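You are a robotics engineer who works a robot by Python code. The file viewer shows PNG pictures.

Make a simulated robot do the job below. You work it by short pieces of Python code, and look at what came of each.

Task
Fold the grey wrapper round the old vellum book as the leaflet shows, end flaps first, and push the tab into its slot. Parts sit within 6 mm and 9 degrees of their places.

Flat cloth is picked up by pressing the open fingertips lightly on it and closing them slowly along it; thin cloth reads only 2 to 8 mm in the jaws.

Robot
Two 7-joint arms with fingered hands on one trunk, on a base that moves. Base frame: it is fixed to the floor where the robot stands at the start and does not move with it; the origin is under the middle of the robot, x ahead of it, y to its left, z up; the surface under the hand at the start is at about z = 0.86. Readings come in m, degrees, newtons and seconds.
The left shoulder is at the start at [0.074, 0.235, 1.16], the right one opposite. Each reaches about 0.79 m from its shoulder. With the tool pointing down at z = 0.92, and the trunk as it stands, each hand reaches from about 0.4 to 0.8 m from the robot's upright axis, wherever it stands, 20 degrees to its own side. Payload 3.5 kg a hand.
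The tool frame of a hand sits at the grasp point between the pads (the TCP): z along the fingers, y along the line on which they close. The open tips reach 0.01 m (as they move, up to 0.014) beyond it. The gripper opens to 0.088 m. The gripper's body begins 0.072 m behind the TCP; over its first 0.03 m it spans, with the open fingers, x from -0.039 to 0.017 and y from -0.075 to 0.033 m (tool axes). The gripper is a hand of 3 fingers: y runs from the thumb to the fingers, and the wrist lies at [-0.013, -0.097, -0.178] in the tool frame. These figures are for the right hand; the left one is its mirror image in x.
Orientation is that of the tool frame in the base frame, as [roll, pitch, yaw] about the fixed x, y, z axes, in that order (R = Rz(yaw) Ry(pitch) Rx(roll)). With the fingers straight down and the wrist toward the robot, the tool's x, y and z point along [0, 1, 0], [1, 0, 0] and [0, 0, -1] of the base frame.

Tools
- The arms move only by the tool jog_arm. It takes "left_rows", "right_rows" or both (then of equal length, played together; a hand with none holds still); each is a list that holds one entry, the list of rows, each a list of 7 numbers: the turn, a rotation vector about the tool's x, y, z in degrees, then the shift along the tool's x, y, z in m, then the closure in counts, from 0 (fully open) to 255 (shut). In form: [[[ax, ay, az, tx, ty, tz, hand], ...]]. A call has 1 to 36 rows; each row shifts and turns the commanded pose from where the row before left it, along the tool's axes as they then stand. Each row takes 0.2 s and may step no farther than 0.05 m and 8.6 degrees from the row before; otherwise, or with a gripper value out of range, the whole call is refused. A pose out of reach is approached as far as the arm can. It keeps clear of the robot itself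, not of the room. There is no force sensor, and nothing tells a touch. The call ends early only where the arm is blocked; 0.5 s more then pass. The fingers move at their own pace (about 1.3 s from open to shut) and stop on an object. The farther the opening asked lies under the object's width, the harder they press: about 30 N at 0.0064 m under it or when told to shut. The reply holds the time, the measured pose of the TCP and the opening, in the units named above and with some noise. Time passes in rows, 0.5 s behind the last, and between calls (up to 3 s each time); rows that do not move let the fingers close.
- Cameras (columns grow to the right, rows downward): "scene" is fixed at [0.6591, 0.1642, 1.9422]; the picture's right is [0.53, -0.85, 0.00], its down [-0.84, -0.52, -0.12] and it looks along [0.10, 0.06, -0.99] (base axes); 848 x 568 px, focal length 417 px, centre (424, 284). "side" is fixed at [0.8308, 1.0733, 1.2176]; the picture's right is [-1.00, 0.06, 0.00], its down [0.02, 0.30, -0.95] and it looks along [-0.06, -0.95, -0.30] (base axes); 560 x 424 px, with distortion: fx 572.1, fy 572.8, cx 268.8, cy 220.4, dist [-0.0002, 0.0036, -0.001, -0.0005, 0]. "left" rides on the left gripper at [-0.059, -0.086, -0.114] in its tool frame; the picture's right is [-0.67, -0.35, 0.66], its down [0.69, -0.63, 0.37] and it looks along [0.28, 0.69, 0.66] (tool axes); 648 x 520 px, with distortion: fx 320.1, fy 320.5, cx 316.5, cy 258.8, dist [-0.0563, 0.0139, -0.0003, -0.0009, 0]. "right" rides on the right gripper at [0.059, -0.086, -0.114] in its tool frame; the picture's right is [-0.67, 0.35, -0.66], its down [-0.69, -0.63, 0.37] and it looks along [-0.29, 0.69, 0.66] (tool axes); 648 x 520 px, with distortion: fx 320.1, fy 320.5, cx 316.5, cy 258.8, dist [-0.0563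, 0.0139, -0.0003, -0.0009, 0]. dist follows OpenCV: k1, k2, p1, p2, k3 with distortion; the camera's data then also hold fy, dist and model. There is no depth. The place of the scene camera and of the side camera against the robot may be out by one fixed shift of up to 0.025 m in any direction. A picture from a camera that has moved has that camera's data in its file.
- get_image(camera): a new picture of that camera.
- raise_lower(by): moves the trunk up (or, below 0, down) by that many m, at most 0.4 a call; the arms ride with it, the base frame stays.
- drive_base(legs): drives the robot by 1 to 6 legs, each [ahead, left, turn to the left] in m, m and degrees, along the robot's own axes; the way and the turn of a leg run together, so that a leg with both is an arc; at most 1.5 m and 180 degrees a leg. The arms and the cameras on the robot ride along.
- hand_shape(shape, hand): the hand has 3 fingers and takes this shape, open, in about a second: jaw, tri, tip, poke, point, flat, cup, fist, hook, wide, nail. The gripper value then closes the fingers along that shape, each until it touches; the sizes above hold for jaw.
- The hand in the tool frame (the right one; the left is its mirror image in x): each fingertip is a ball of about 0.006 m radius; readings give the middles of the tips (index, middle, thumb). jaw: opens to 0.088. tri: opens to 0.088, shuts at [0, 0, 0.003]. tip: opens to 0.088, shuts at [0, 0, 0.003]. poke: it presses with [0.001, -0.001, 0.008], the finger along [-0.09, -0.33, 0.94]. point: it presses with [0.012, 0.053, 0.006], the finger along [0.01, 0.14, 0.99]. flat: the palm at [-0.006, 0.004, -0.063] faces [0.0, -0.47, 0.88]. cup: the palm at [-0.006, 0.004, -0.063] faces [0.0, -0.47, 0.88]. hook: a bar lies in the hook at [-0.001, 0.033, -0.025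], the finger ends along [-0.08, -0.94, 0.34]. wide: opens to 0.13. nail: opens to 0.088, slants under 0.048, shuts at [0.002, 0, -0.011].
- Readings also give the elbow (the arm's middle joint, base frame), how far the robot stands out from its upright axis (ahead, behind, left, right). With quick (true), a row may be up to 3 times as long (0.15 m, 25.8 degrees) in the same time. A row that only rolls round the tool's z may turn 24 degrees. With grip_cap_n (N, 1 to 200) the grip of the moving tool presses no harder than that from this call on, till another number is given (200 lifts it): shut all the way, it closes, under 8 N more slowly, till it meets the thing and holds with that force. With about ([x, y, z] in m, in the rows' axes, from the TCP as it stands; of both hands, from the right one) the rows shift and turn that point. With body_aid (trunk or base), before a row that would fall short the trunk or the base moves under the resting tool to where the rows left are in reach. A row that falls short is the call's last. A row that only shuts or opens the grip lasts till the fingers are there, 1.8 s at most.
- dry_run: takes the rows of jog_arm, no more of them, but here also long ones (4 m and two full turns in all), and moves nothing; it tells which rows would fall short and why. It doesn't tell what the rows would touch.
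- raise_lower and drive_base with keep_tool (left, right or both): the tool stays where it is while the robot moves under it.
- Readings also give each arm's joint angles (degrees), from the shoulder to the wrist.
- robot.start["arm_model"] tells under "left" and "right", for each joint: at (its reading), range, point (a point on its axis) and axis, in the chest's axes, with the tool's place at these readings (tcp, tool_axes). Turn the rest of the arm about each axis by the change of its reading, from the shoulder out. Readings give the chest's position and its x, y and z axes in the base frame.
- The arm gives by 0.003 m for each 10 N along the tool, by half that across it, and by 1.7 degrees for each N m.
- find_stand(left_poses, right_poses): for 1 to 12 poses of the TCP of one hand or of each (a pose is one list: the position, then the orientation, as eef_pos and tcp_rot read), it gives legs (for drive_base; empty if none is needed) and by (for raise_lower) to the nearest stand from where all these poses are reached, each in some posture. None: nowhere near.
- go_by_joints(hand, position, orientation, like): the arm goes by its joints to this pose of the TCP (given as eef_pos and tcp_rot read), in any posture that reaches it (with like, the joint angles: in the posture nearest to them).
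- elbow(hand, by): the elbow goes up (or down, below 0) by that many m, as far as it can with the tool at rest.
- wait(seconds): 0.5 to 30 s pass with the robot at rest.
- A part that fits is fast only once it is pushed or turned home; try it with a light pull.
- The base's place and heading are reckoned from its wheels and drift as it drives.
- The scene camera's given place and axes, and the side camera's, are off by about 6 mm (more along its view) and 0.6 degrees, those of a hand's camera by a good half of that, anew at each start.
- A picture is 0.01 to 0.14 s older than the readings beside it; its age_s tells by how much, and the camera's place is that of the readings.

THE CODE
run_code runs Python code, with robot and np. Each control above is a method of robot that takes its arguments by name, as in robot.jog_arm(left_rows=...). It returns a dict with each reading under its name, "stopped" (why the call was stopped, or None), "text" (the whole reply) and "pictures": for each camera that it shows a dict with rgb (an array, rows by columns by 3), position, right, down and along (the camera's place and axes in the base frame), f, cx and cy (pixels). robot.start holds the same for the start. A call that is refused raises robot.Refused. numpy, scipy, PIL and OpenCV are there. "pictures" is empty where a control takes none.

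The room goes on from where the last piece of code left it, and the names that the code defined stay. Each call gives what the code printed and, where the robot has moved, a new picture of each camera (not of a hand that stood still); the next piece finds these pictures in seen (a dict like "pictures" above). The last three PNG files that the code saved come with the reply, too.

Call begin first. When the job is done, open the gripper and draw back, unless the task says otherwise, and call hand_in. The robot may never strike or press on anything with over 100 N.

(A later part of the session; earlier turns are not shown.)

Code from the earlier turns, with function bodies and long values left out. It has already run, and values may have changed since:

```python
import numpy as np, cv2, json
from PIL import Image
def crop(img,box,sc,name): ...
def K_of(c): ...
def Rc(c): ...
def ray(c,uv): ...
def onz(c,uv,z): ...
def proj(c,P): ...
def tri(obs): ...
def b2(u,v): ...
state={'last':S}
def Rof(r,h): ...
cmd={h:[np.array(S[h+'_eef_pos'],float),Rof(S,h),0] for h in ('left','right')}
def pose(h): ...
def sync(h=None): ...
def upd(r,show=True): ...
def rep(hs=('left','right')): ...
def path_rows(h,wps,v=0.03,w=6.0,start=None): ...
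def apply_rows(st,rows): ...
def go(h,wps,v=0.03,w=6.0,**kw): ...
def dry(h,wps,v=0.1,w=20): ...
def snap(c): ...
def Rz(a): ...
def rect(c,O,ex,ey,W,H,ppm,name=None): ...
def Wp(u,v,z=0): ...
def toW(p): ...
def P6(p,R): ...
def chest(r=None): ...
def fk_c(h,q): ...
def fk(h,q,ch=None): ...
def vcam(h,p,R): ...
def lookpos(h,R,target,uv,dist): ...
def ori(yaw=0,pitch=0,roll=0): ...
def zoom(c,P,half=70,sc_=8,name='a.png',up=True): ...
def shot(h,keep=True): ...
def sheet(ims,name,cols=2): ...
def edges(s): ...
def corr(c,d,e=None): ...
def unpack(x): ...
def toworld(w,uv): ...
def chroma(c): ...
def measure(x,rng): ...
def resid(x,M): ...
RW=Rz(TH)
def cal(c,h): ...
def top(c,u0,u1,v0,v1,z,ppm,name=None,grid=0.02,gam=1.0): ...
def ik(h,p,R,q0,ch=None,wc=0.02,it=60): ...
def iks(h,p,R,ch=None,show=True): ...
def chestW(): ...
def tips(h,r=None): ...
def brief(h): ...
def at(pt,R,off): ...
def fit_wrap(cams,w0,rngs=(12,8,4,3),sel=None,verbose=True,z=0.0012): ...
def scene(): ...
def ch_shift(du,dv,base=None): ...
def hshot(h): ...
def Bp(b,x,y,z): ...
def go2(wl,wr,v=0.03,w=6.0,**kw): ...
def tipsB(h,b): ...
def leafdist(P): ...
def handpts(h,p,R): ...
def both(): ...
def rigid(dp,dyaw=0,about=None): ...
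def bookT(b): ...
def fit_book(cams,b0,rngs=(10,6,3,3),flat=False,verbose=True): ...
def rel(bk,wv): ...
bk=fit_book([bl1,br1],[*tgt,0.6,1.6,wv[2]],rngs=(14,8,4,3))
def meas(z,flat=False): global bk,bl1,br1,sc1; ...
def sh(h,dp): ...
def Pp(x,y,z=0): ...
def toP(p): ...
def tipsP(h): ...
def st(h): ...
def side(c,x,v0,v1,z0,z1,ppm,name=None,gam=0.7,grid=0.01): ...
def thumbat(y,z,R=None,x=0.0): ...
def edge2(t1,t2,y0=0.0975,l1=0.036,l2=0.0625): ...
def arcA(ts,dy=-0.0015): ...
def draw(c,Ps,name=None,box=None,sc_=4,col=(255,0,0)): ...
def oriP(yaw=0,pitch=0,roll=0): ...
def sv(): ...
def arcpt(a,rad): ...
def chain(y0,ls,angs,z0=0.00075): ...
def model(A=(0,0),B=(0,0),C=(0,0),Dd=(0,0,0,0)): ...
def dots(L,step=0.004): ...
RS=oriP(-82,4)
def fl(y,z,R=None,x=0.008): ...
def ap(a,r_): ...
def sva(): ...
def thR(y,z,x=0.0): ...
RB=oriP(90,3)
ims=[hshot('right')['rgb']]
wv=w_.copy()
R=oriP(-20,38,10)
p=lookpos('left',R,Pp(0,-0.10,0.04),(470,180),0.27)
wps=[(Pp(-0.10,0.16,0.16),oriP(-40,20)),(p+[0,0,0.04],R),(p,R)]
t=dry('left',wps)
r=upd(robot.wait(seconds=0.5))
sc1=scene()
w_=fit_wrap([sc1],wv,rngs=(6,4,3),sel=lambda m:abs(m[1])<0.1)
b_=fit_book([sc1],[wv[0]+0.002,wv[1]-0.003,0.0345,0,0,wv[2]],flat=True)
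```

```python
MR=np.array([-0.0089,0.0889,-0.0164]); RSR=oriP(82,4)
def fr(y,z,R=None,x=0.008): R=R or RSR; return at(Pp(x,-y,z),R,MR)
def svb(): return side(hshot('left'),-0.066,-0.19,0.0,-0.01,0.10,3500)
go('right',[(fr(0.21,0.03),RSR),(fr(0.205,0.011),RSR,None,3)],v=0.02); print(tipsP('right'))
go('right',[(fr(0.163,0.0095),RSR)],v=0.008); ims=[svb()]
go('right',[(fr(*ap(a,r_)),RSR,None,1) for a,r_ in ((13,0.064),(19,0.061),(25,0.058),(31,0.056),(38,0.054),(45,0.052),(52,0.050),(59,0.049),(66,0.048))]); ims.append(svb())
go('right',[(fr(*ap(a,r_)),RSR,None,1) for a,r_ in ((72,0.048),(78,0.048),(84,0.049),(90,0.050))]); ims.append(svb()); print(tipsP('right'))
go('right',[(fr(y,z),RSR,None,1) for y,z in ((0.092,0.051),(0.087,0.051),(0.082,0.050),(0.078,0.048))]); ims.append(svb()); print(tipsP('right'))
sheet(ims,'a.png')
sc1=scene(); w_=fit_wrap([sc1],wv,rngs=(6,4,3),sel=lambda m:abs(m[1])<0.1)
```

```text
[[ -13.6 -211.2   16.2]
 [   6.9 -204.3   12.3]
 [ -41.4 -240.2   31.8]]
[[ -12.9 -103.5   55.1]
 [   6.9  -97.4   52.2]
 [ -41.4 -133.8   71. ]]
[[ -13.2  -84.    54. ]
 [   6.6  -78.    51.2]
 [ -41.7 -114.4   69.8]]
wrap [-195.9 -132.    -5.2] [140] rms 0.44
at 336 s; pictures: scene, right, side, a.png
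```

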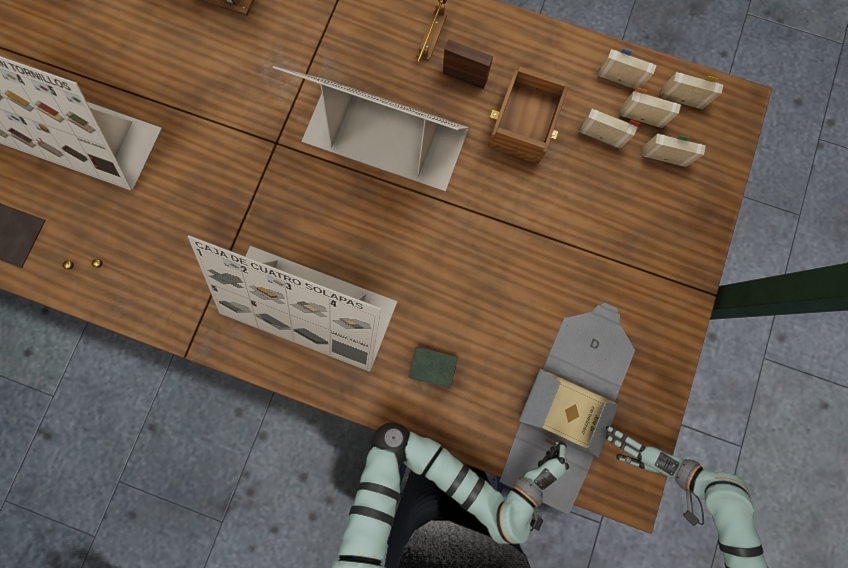

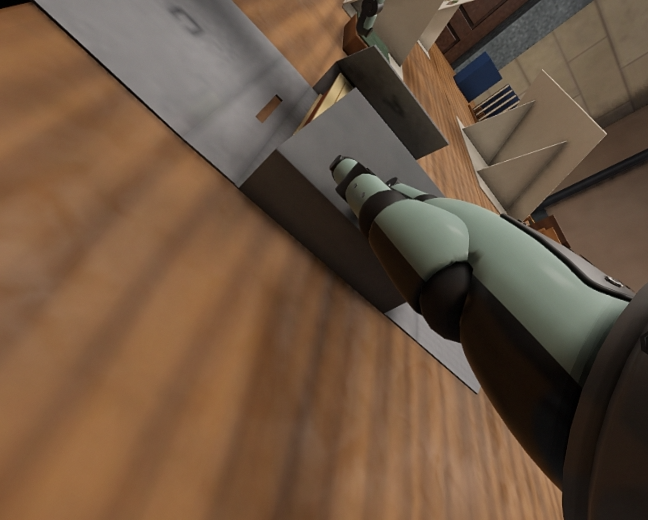

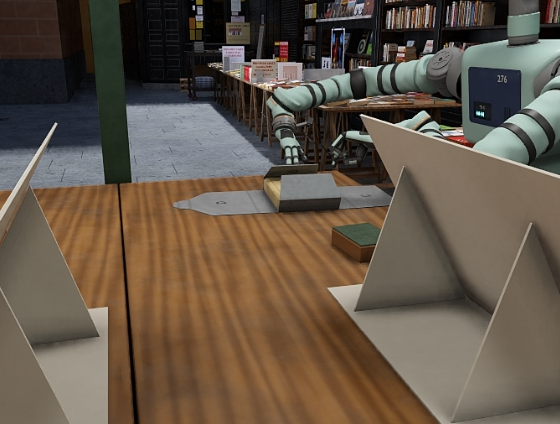

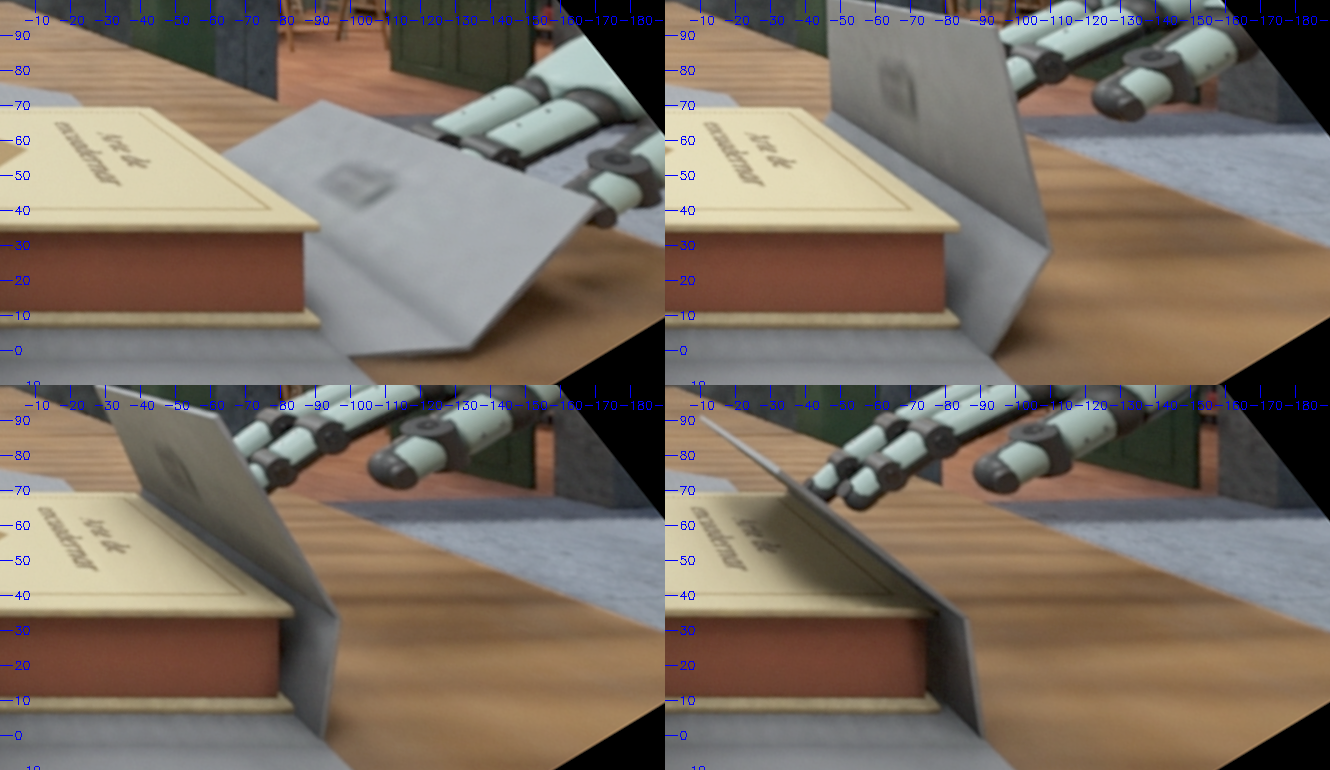

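```python
wv=w_.copy()
def svb(): return side(hshot('left'),-0.066,-0.13,0.13,-0.01,0.09,4500)
go('right',[(fr(y,z),RSR,None,1) for y,z in ((0.082,0.046),(0.0795,0.043),(0.078,0.040),(0.077,0.037),(0.077,0.034),(0.077,0.032))]); ims=[svb()]; st('right')
upd(robot.wait(seconds=2.0))
go('right',[(fr(0.088,0.06),RSR),(fr(0.135,0.09),RSR)],v=0.01); ims.append(svb())
sheet(ims,'a.png',1)
sc1=scene(); w_=fit_wrap([sc1],wv,rngs=(6,4,3),sel=lambda m:abs(m[1])<0.1); b_=fit_book([sc1],[wv[0]+0.002,wv[1]+0.001,0.0345,0,0,wv[2]],flat=True); print(rel(b_,w_))
```

```text
r cmdP [ -12.8 -162.5    9.4] err [-0.8  0.7  4.5] rot [ 0.9 -0.5  0.4] idx [-13.5 -82.4  41.3] thumb [ -41.9 -113.2   56.7] tool [ 10.1  80.9 -20.5] [ 34.1  48.2 -38.9]
wrap [-195.6 -128.3   -5.2] [140] rms 0.44
book [-193.9 -125.4   34.5    0.    -0.    -5.2] [96] rms 0.17
[ 1.4  3.  -0.1]
at 342 s; pictures: scene, right, side, a.png
```

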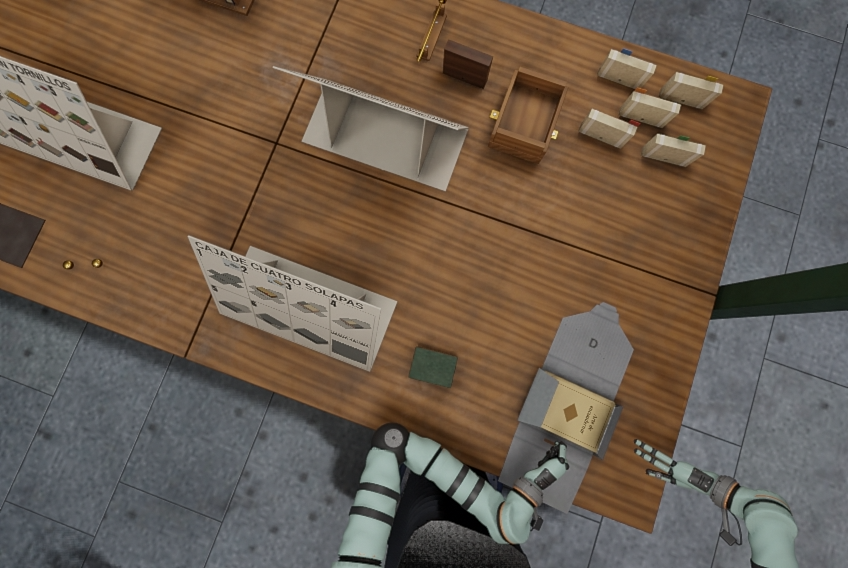

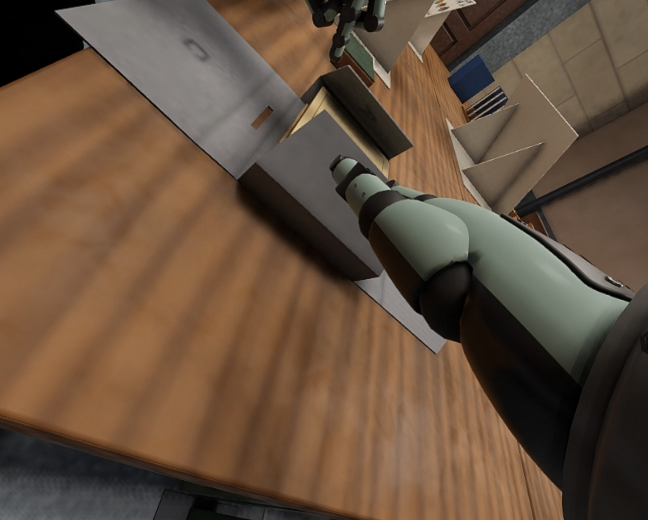

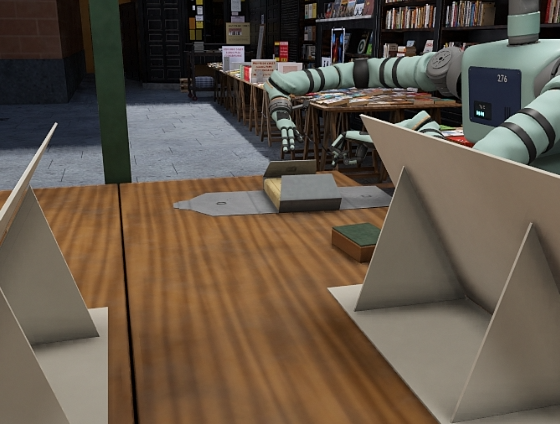

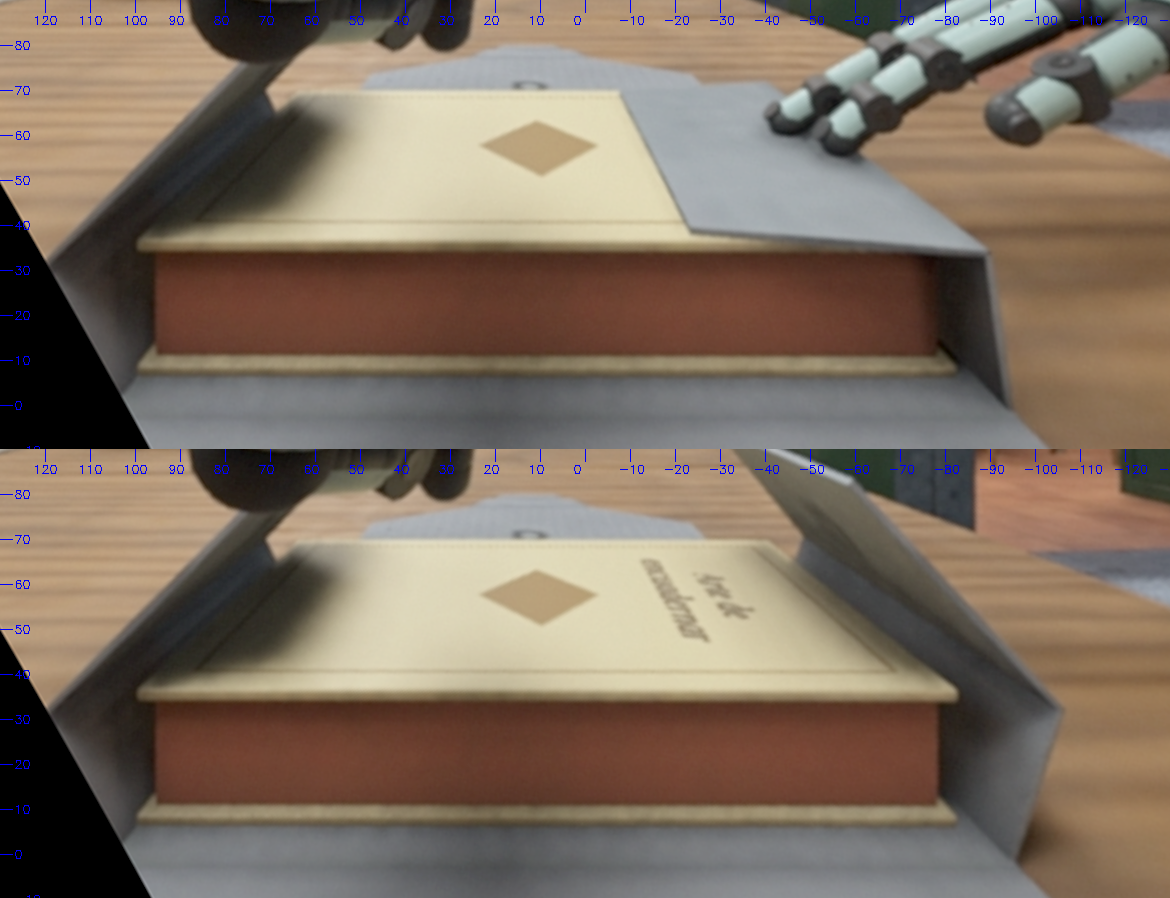

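```python
wv=w_.copy(); sync()
R=oriP(-75,30,0); p=lookpos('left',R,Pp(-0.07,0.09,0.06),(470,200),0.26); print(toP(p),toP(vcam('left',p,R)['position']),toW(p+R.apply([0.013,-0.097,-0.178])))
wps=[(sh('left',[-0.02,0.02,0.07]),None),(Pp(-0.03,0.2,0.16),oriP(-55,25)),(p,R)]
t=dry('left',wps); print(t); iks('left',p,R)
RC=oriP(80,4)
def fc(x,z,y=-0.075,R=None): R=R or RC; return at(Pp(x,y,z),R,MR)
wr=[(fc(-0.215,0.05,-0.135),RC),(fc(-0.215,-0.012,-0.125),RC)]
t2=dry('right',wr+[(fc(-0.215,-0.012),RC),(fc(-0.17,0.06),RC),(fc(-0.07,0.11),RC)]); print(t2); iks('right',fc(-0.215,-0.012),RC)
print('finger W',toW(Pp(-0.215,-0.075,0)),'edge',toW(onz(sc1,(653,532),0.86)),toW(onz(sc1,(500,474),0.86)))
```

```text
[-0.0006  0.2144  0.1118] [-0.0924  0.3255  0.1679] [-0.1936  0.258   0.2174]
every row is in reach
left fingertips at the last pose, as now bent (base frame): [[0.667, -0.026, 0.968], [0.667, 0.0, 1.002], [0.656, -0.008, 0.999]]
   left [ 85.  64. -87.  91. -20.  40.  80.] margin 53 elbow [-0.4094  0.4251  0.3069] wrist [-0.1938  0.2577  0.2173]
   left [ 47.  34. -14.  89. 120. -84. -24.] margin 44 elbow [-0.4382  0.3619  0.1079] wrist [-0.1938  0.2577  0.2173]
every row is in reach
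right fingertips at the last pose, as now bent (base frame): [[0.619, -0.328, 0.974], [0.637, -0.321, 0.971], [0.592, -0.362, 0.99]]
   right [ -1.  93. -28. 135. 107. -33. -42.] margin 9 elbow [-0.6415 -0.5484  0.2803] wrist [-0.4643 -0.3743  0.136 ]
   right [ 39. 101. -74. 137. -78.  19. 118.] margin 7 elbow [-0.6032 -0.5414  0.3239] wrist [-0.4642 -0.3744  0.136 ]
finger W [-0.4165 -0.1836  0.    ] edge [-0.4015 -0.4119  0.    ] [-0.3961 -0.0171  0.    ]
at 342 s; pictures: scene, side
```

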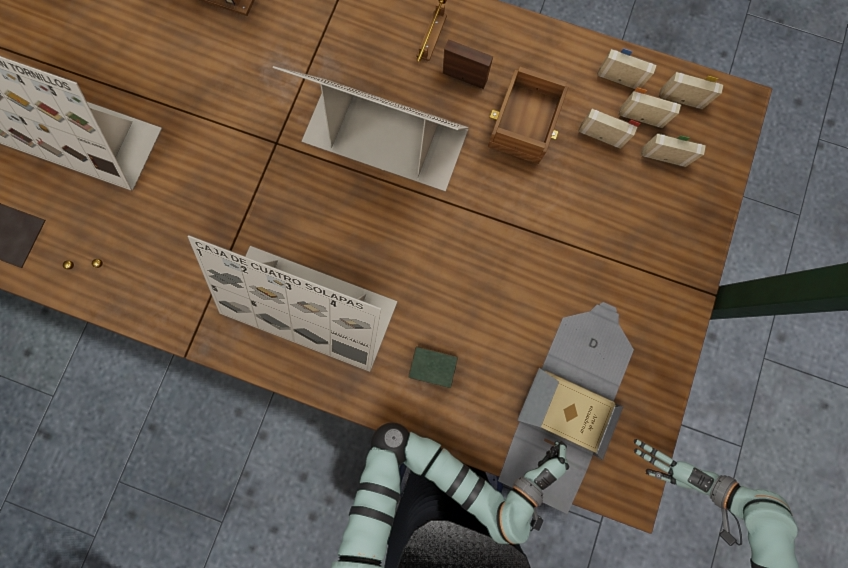

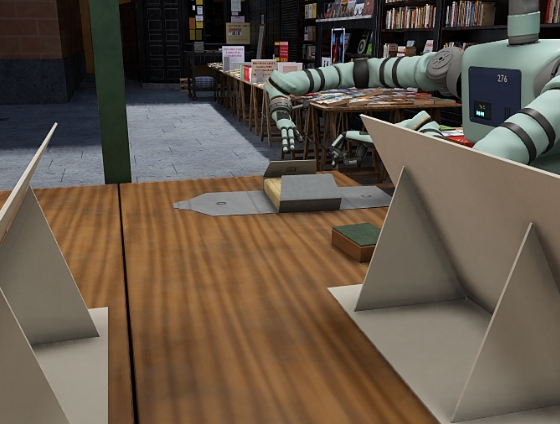

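```python
go('left',wps); rep(['left']); print(toW(state['last']['left_elbow']))
go('right',[(fc(-0.215,0.05,-0.135),RC),(fc(-0.215,0.015,-0.128),RC)],v=0.025); print(tips('right')); 
go('right',[(fc(-0.215,-0.012,-0.125),RC)],v=0.008); st('right'); print(tips('right')); rep(['right']); print(toW(state['last']['right_elbow']))
```

```text
left p [ 0.6687 -0.0229  0.9692] rot [150.0, -0.1, 22.4] open 0.0002 err mm [ 0.5  1.7 -2.6] deg 0.14 q [61.7, 57.8, -50.6, 91.0, 143.4, -51.5, -48.1] elb [0.3481, 0.2574, 1.0757]
t 345.4 base [0.1595, -0.2291, 12.3] chest [0.1777, -0.2251, 1.1451] [0.9671, 0.2081, -0.1466]
[-0.4284  0.4298  0.2157]
[[-0.4395 -0.2394  0.0183]
 [-0.4201 -0.2358  0.0146]
 [-0.4724 -0.2656  0.0336]]
r cmdP [-239.  -209.7  -34.6] err [-0.6 -0.6 -0.4] rot [ 0.1 -0.  -0. ] idx [-235.  -130.7   -8.1] thumb [-265.3 -159.8    7.2] tool [  9.3  80.9 -21.2] [ 34.1  48.2 -38.9]
[[-0.4413 -0.2373 -0.0081]
 [-0.4219 -0.2337 -0.0118]
 [-0.4742 -0.2635  0.0072]]
right p [ 0.4852 -0.4763  0.825 ] rot [175.9, 0.0, 177.3] open 0.0002 err mm [-0.5 -0.7 -0.4] deg 0.1 q [19.3, 107.7, -57.5, 131.0, 148.2, -24.2, -88.6] elb [0.3615, -0.7323, 1.2111]
t 350.3 base [0.1595, -0.2291, 12.3] chest [0.1775, -0.2266, 1.1452] [0.9672, 0.208, -0.1456]
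[-0.6292 -0.5394  0.3511]
at 350 s; pictures: scene, right, left, side
```

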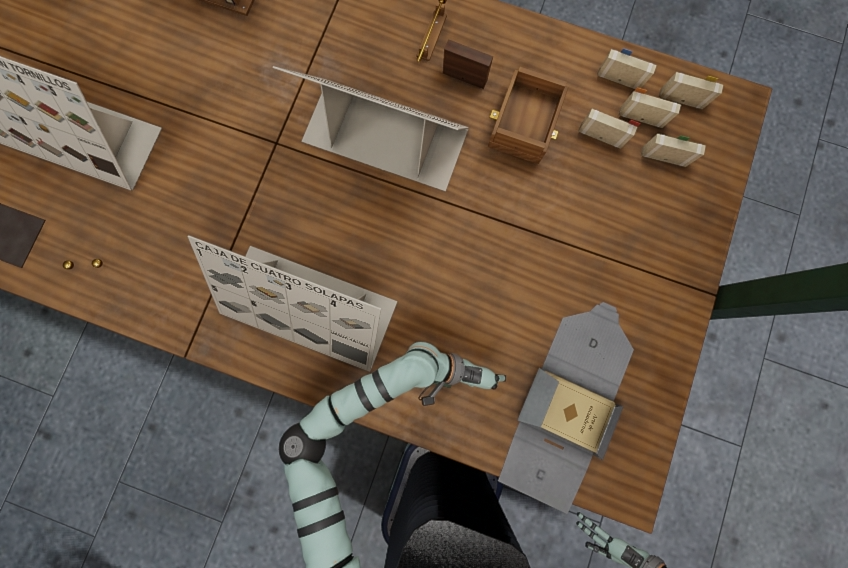

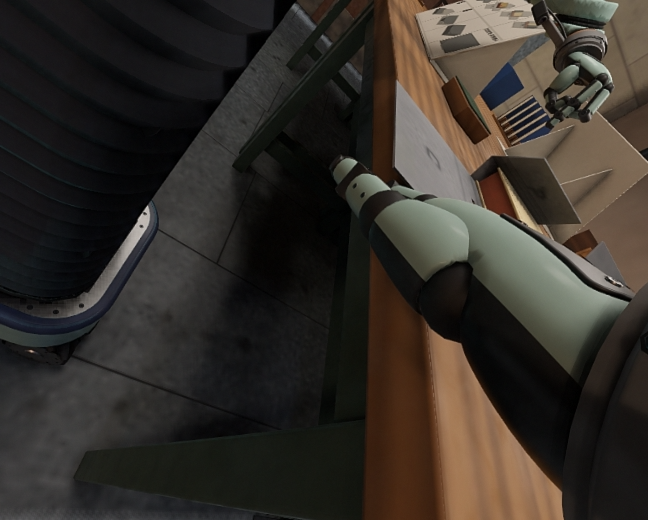

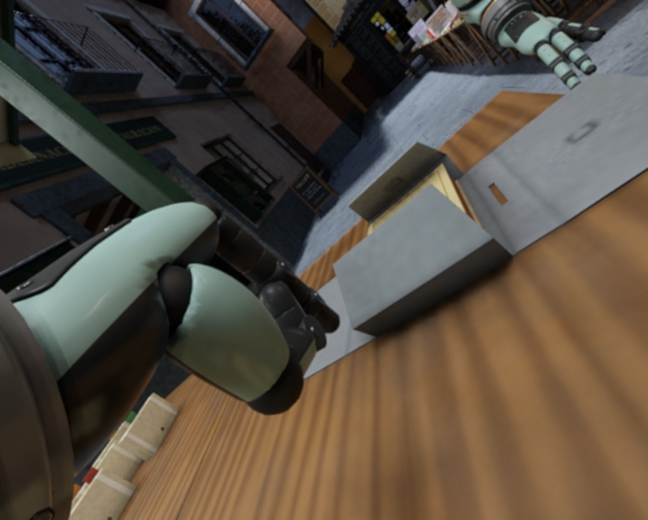

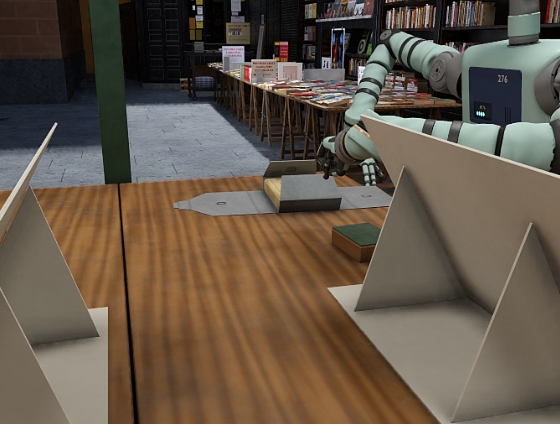

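```python
def svc(y=0.0985,x0=-0.2,x1=0.09,z1=0.17,ppm=2200,h='left',name=None,z0=-0.02,c=None,gam=0.7,grid=0.02):
    """plane y=const in P; x grows to the left when seen from the left side"""
    c=c or hshot(h); Rp=RW*Rz(wv[2]); im=rect(c,Pp(x1,y,z1),Rp.apply([-1,0,0]),[0,0,-1],x1-x0,z1-z0,ppm)
    im=np.ascontiguousarray((255*(im/255.)**gam).astype(np.uint8))
    for z in np.arange(np.ceil(z0/grid),z1/grid)*grid:
        yy=int(round((z1-z)*ppm)); cv2.line(im,(0,yy),(12,yy),(0,0,255),1); cv2.putText(im,'%d'%round(z*1000),(14,yy+4),0,0.4,(0,0,255),1)
    for v in np.arange(np.ceil(x0/grid),x1/grid)*grid:
        xx=int(round((x1-v)*ppm)); cv2.line(im,(xx,0),(xx,12),(0,0,255),1); cv2.putText(im,'%d'%round(v*1000),(xx-12,24),0,0.4,(0,0,255),1)
    if name: Image.fromarray(im).save(name)
    return im
go('right',[(fc(-0.214,-0.017,-0.115),RC),(fc(-0.213,-0.016,-0.082),RC),(fc(-0.213,0.016,-0.078),RC)],v=0.008); ims=[svc()]
def apc(a,r_): return -0.072-r_*np.cos(np.radians(a)),r_*np.sin(np.radians(a))
go('right',[(fc(*apc(a,r_),-0.072),RC,None,1) for a,r_ in ((8,0.133),(11,0.124),(15,0.116),(20,0.110),(25,0.106),(30,0.103),(36,0.10),(42,0.098))]); ims.append(svc())
w_=fit_wrap([scene()],wv,rngs=(6,4,3),sel=lambda m:m[0]>0.07)
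go('right',[(fc(*apc(a,r_),-0.072),RC,None,1) for a,r_ in ((48,0.096),(54,0.095),(60,0.094),(66,0.093),(72,0.092),(77,0.092))]); ims.append(svc()); print(tipsP('right'))
w_=fit_wrap([scene()],w_,rngs=(6,4,3),sel=lambda m:m[0]>0.07)
sheet(ims,'a.png')
```

```text
wrap [-196.2 -127.2   -5.8] [91] rms 0.31
[[-111.   -78.2   95. ]
 [ -91.5  -73.7   90.7]
 [-141.6 -109.5  111.5]]
wrap [-194.9 -128.1   -5.2] [91] rms 0.32
at 358 s; pictures: scene, right, side, a.png
```

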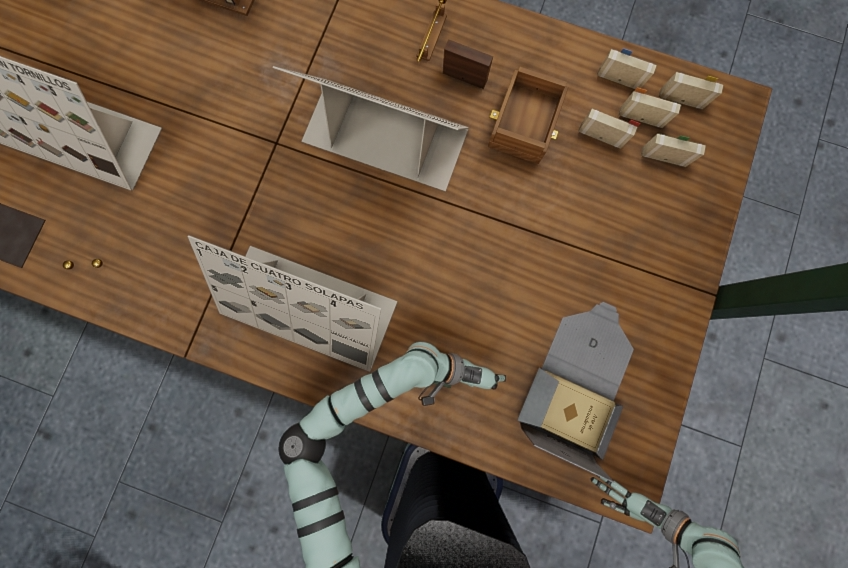

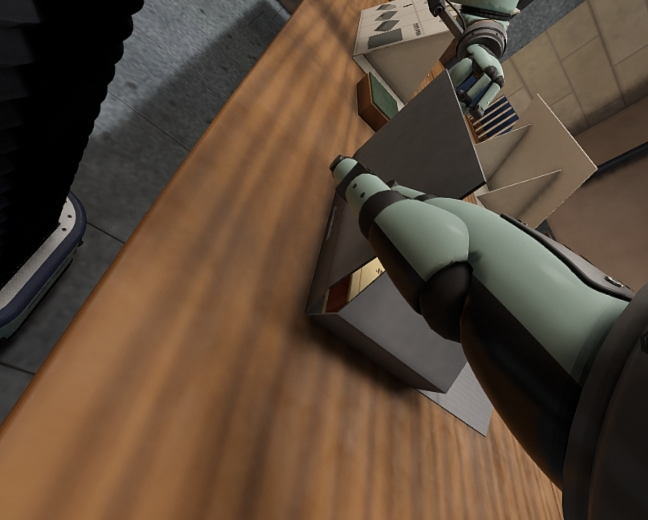

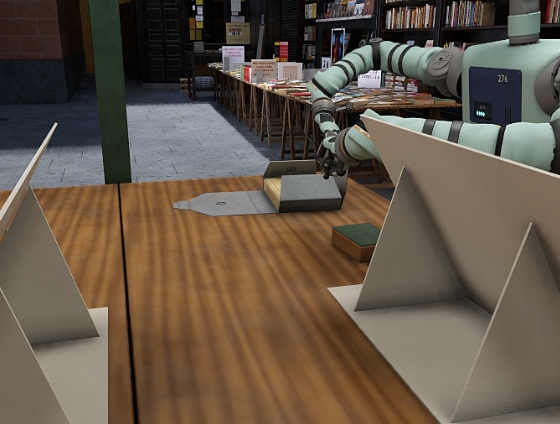

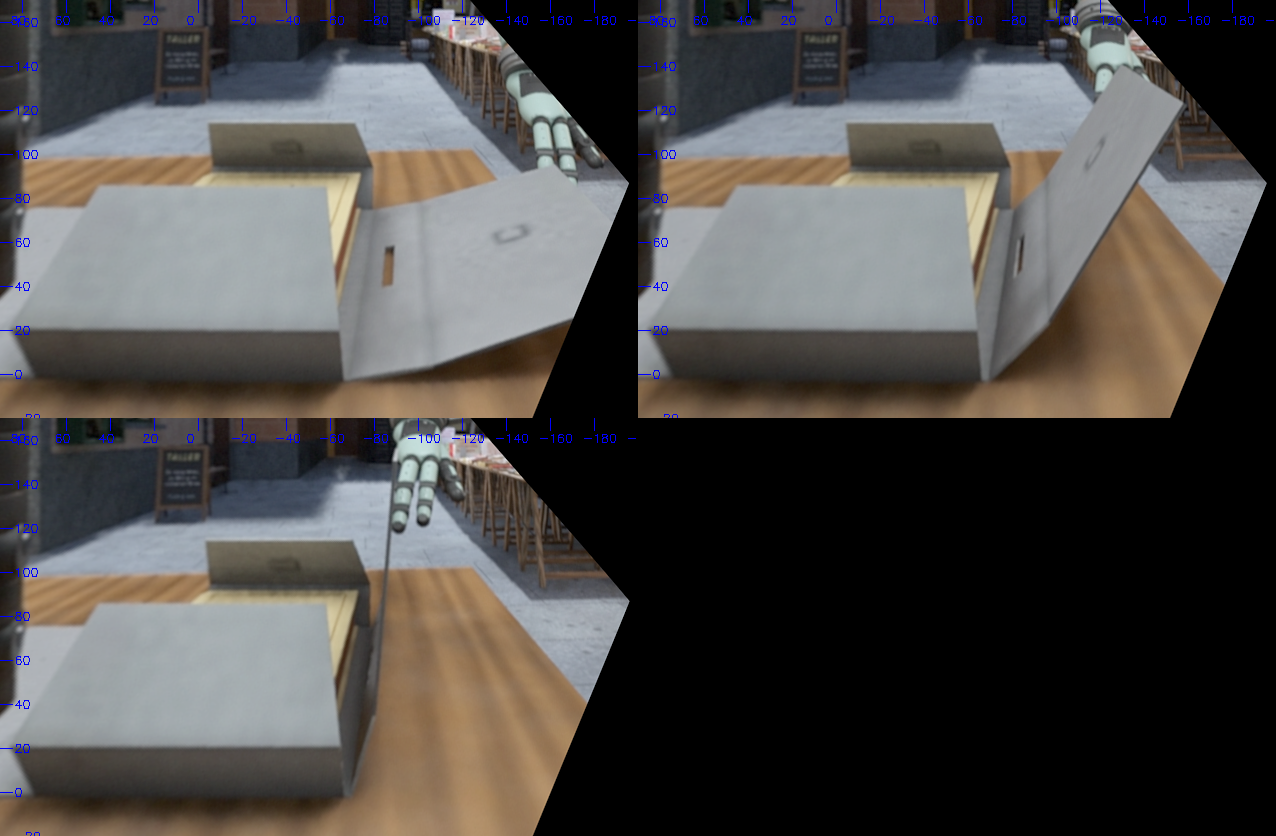

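```python
wv=w_.copy()
go('right',[(fc(-0.135,0.075,-0.085),RC),(fc(-0.14,0.08,-0.15),RC),(fc(-0.10,0.12,-0.19),RC)],v=0.015)
_=svc(name='a.png',ppm=3500)
off=np.array([0,0.0845,-0.0187])
def dragpose(ang,z,rad=0.19,c=None):
    c=c if c is not None else wv[:2]
    pt=Wp(c[0]+rad*np.cos(np.radians(ang)),c[1]+rad*np.sin(np.radians(ang)),z); R=ori(20,-8); return at(pt,R,off),R
wps=[dragpose(-8,0.10),dragpose(-8,0.02)]+[dragpose(a,0.004) for a in range(-10,-100,-10)]
print(dry('right',wps))
for a in (-8,-50,-92): iks('right',*dragpose(a,0.004))
```

```text
every row is in reach
right fingertips at the last pose, as now bent (base frame): [[0.732, -0.416, 0.864], [0.748, -0.428, 0.858], [0.692, -0.412, 0.888]]
   right [ 68.  44. -56.  73.  82. -72.  42.] margin 67 elbow [-0.3895 -0.379   0.202 ] wrist [-0.1505 -0.2203  0.1868]
   right [ 88.  49. -93.  74.  95. -49.  43.] margin 54 elbow [-0.3709 -0.3739  0.2886] wrist [-0.1505 -0.2203  0.1868]
   right [  95.   48. -105.   74. -101.   41. -160.] margin 12 elbow [-0.3655 -0.3615  0.3145] wrist [-0.1504 -0.2203  0.1868]
   right [ 55.  65. -51.  91.  87. -67.  35.] margin 53 elbow [-0.4669 -0.4767  0.2178] wrist [-0.2165 -0.3394  0.1868]
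   right [ 85.  71. -97.  92.  94. -41.  35.] margin 50 elbow [-0.4404 -0.4652  0.3155] wrist [-0.2165 -0.3394  0.1868]
   right [  92.   70. -106.   92. -103.   36. -164.] margin 8 elbow [-0.4341 -0.4571  0.3328] wrist [-0.2164 -0.3394  0.1868]
   right [ 14.  64.  -8. 117.  85. -86.  37.] margin 27 elbow [-0.5999 -0.5106  0.1467] wrist [-0.3452 -0.3838  0.1868]
   right [ 37.  89. -48. 118.  82. -53.  41.] margin 26 elbow [-0.57   -0.5364  0.2802] wrist [-0.3452 -0.3838  0.1868]
   right [  76.   94.  -95.  119. -124.   38. -154.] margin 18 elbow [-0.5443 -0.524   0.3391] wrist [-0.3452 -0.3837  0.1868]
   right [ 116.   86. -144.  118. -130.   21. -130.] margin 3 elbow [-0.5058 -0.4907  0.3997] wrist [-0.3452 -0.3837  0.1868]
at 361 s; pictures: scene, right, side, a.png
```

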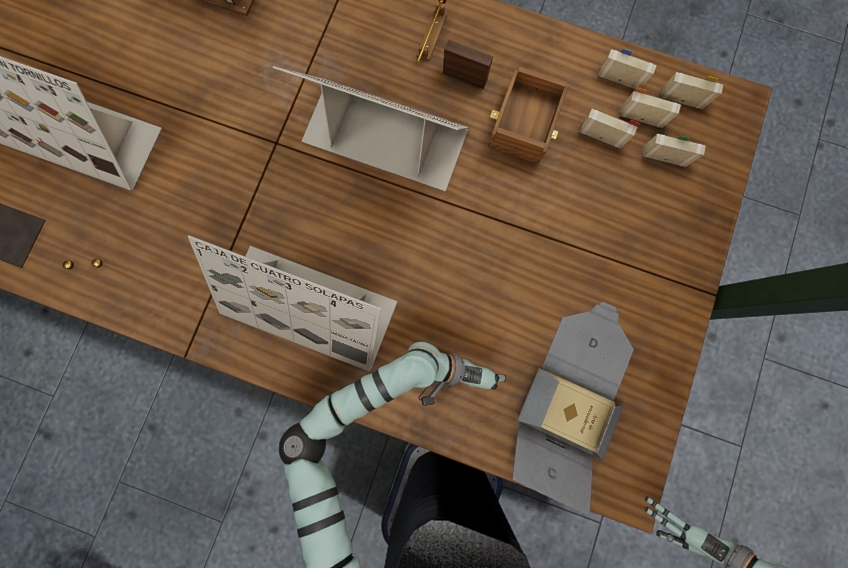

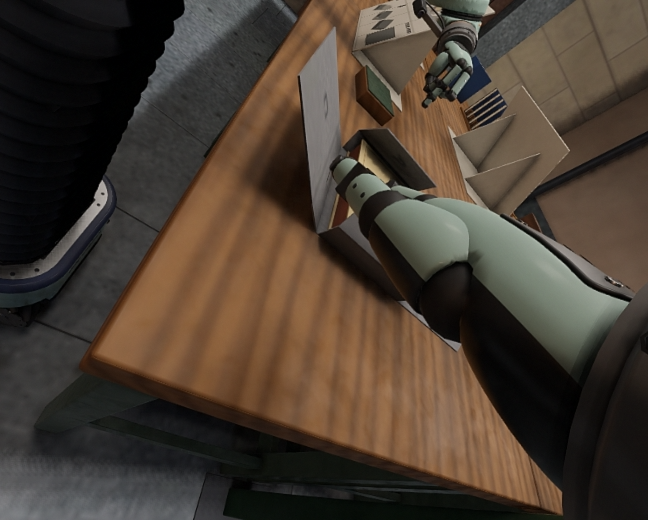

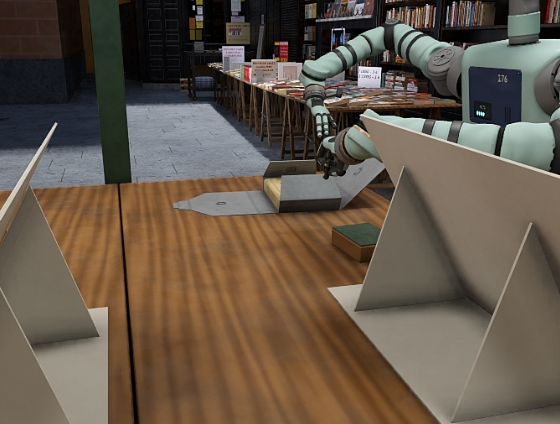

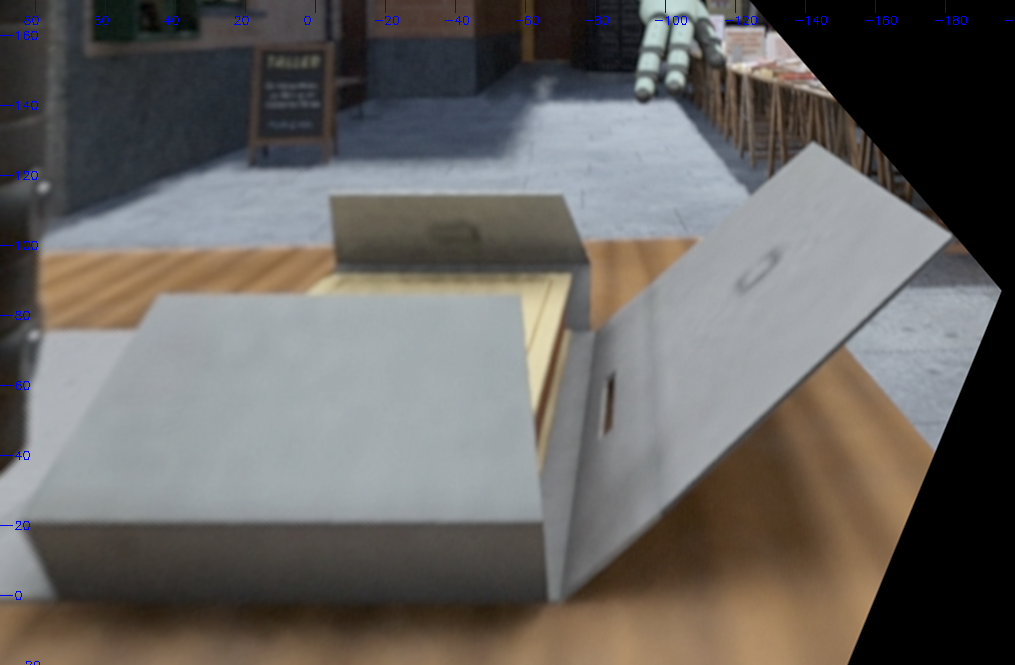

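```python
go('left',[(Wp(-0.25,0.16,0.25),ori(-45,15))])
def dragpose(ang,z,rad=0.2,c=None):
    c=c if c is not None else wv[:2]
    pt=Wp(c[0]+rad*np.cos(np.radians(ang)),c[1]+rad*np.sin(np.radians(ang)),z); R=ori(48+ang*0.25,-8); return at(pt,R,off),R
wps=[dragpose(-15,0.13,0.22),dragpose(2,0.06),dragpose(2,0.02)]
t=dry('right',wps+[dragpose(a,0.004) for a in range(-10,-100,-10)]); print(t)
if t.startswith('every'):
    go('right',wps,v=0.025); print(tipsP('right'))
    for z in (0.010,0.005,0.002): go('right',[dragpose(2,z)+(None,2)]); st('right')
    go('right',[dragpose(a,0.002)+(None,1) for a in np.arange(0,-42,-2)]); st('right')
    sc1=scene()
    b_=fit_book([sc1],[wv[0],wv[1],0.0345,0,0,-40],flat=True,rngs=(3,3,3,3))
```

```text
every row is in reach
right fingertips at the last pose, as now bent (base frame): [[0.733, -0.426, 0.864], [0.75, -0.436, 0.858], [0.693, -0.426, 0.888]]
[[191.1  26.4  17.4]
 [209.9  21.8  11.4]
 [152.3  15.6  41.2]]
r cmdP [147.3 -44.5   3.2] err [ 1.9 -1.3 -4.2] rot [-0.1 -0.3  0. ] idx [191.   26.8   8.8] thumb [152.1  15.8  32.3] tool [  9.3  80.9 -21.2] [ 34.1  46.1 -40.2]
r cmdP [147.3 -44.5  -1.8] err [ 1.6 -1.5 -0.8] rot [ 0.5 -0.7 -0.1] idx [190.7  26.4   8.4] thumb [151.6  15.3  31.5] tool [  9.3  80.9 -21.2] [ 34.1  46.1 -40.2]
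r cmdP [147.3 -44.5  -4.8] err [ 3.2 -1.1 -0. ] rot [ 0.9 -1.2 -0.2] idx [192.4  26.7   7.1] thumb [153.   15.5  29.7] tool [  9.3  80.9 -21.2] [ 34.1  46.1 -40.2]
r cmdP [ 101.3 -173.3   -4.8] err [2.8 4.5 4. ] rot [ 0.5 -1.6  0. ] idx [ 157.2 -106.    10.2] thumb [ 116.7 -108.9   33.7] tool [  8.8  80.1 -20.1] [ 34.1  46.1 -40.2]
book [-202.7 -140.8   34.5    0.     0.   -15.2] [92] rms 0.16
at 376 s; pictures: scene, right, left, side
```

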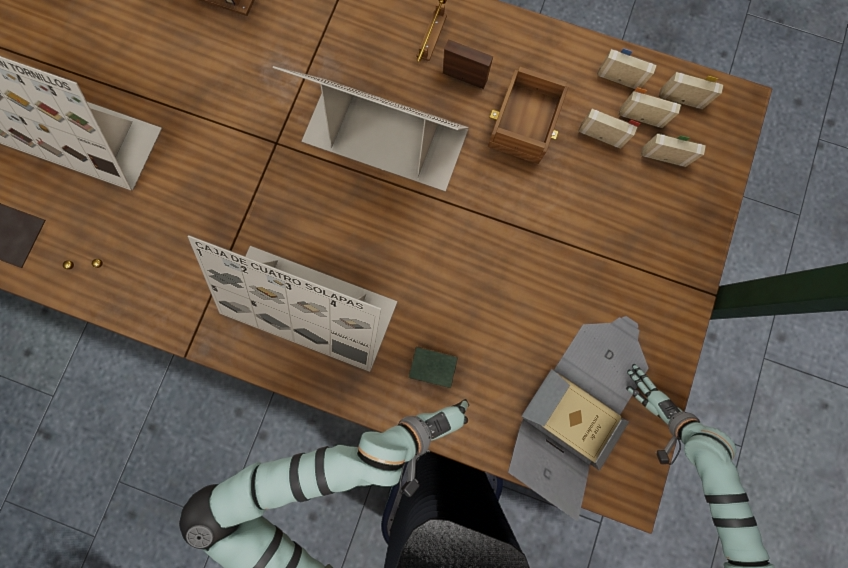

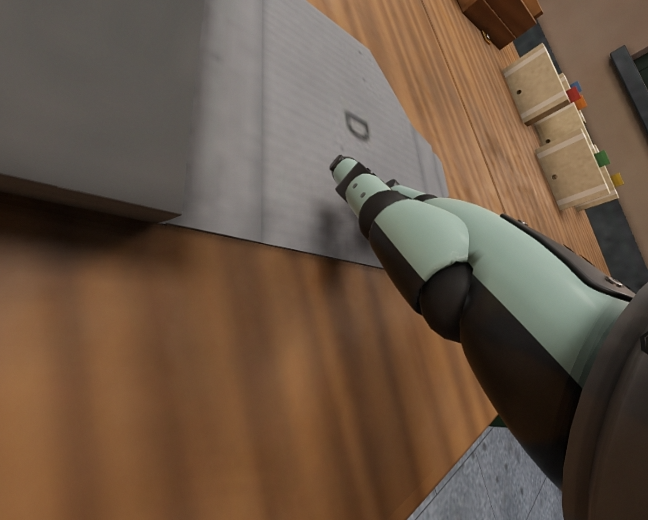

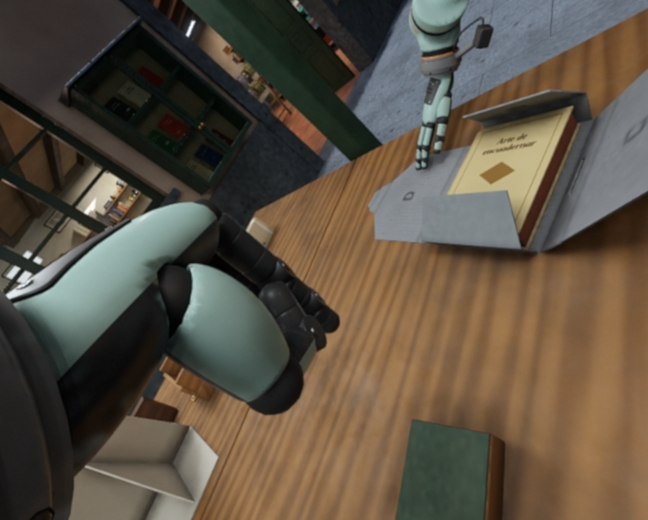

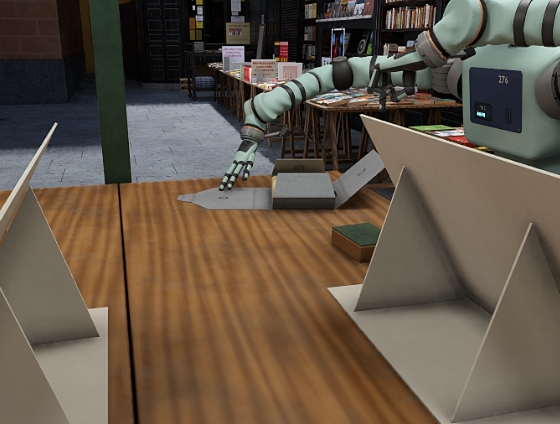

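```python
def locate(guess,search=True,sel=lambda m:m[0]>0.075):
    global wv,sc1,bk
    sc1=scene()
    bk=fit_book([sc1],[guess[0],guess[1],0.0345,0,0,guess[2]],flat=True,rngs=(3,3,3,3,3),verbose=False)
    d=Rz(bk[5]).apply([0.0015,0.002,0])
    wv=fit_wrap([sc1],[bk[0]-d[0],bk[1]-d[1],bk[5]],rngs=(4,3,3),sel=sel); print('book',np.round(bk[[0,1,5]]*[1000,1000,1],1),'rel',rel(bk,wv))
go('right',[(sh('right',[0,-0.02,0.05]),None),(sh('right',[-0.05,-0.08,0.12]),None)],v=0.025)
locate([-0.2027,-0.1408,-15.2])
upd(robot.hand_shape(shape='jaw',hand='right')); cmd['right'][2]=0; sync('right')
FB=np.array([-0.002,0.058,-0.025])   # back of the fingers
def pushC(w,gap,yawW,x=-0.152,z=0.075): 
    R=ori(yawW,0); return at(Bp(w,x,-0.0985-gap,z),R,FB),R
wps=[pushC(wv,0.06,70,z=0.14),pushC(wv,0.02,70)]
t=dry('right',wps+[pushC(wv+[0.01,0.015,-25],0,55),pushC(wv+[0.02,0.03,-50],0,40),pushC(wv+[0.04,0.04,-75],0,25)]); print(t)
if t.startswith('every'): go('right',wps,v=0.025); rep(['right'])
```

```text
wrap [-207.5 -146.4  -17.5] [90] rms 0.32
book [-205.6 -143.7  -17.7] rel [ 1.   3.2 -0.2]
right hand would fall short: row 5, 6, 7, 8, 9 (row 5: joint 4 at its end (1 is at the shoulder); short by 0.011 m and 1.0 degrees; another posture of the arm reaches the last pose; with body_aid the robot looks for a place from which the rows are in reach)
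right fingertips at the last pose, as now bent (base frame): [[0.586, -0.077, 0.909], [0.595, -0.087, 0.908], [0.51, -0.136, 0.908]]
at 379 s; pictures: scene, right, side
```

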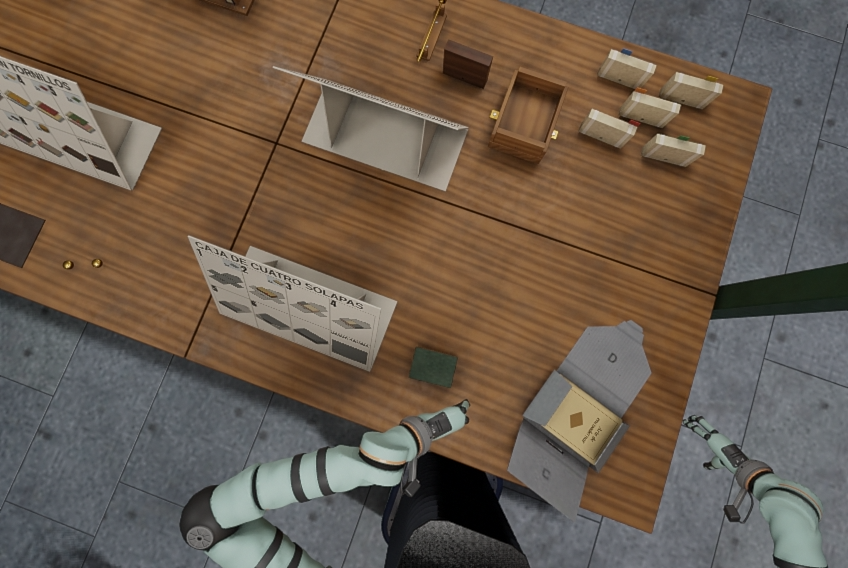

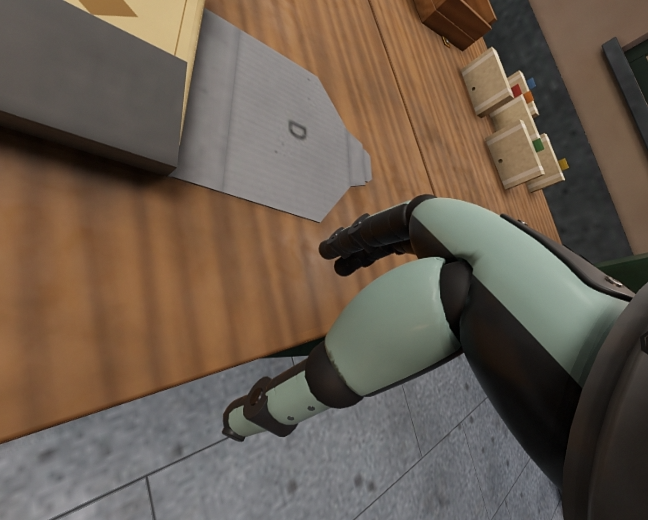

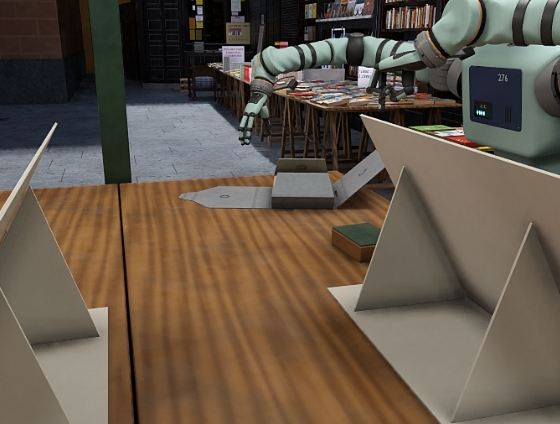

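```python
go('left',[(Wp(-0.25,0.2,0.27),ori(-30,15))])
r=upd(robot.drive_base(legs=[[-0.09,0,0]])); sync()
wps=[pushC(wv,0.06,70,z=0.14),pushC(wv,0.02,70)]
t=dry('right',wps+[pushC(wv+[0.01,0.015,-25],0,55),pushC(wv+[0.02,0.03,-50],0,40),pushC(wv+[0.04,0.04,-75],0,25)]); print(t)
if t.startswith('every'): go('right',wps,v=0.025); rep(); print(toW(state['last']['right_elbow']))
```

```text
every row is in reach
right fingertips at the last pose, as now bent (base frame): [[0.586, -0.076, 0.906], [0.595, -0.087, 0.905], [0.509, -0.14, 0.907]]
left p [0.4826 0.0544 1.1274] rot [164.9, 0.2, 72.3] open 0.0002 err mm [ 0.5 -1.1  0.1] deg 0.1 q [94.5, 98.0, -65.7, 129.9, 100.3, -54.3, 50.3] elb [0.1256, 0.2847, 1.2529]
right p [ 0.5193 -0.4198  0.9084] rot [-180.0, 0.2, 172.6] open 0.0803 err mm [ 2.4 -0.5 -1.6] deg 0.23 q [64.7, 94.8, -72.6, 122.3, 125.6, -43.8, -31.6] elb [0.3427, -0.723, 1.1924]
t 386.4 base [0.0721, -0.2478, 12.2] chest [0.0872, -0.2446, 1.1465] [0.9674, 0.2078, -0.1446]
[-0.6455 -0.5262  0.3324]
at 386 s; pictures: scene, right, left, side
```

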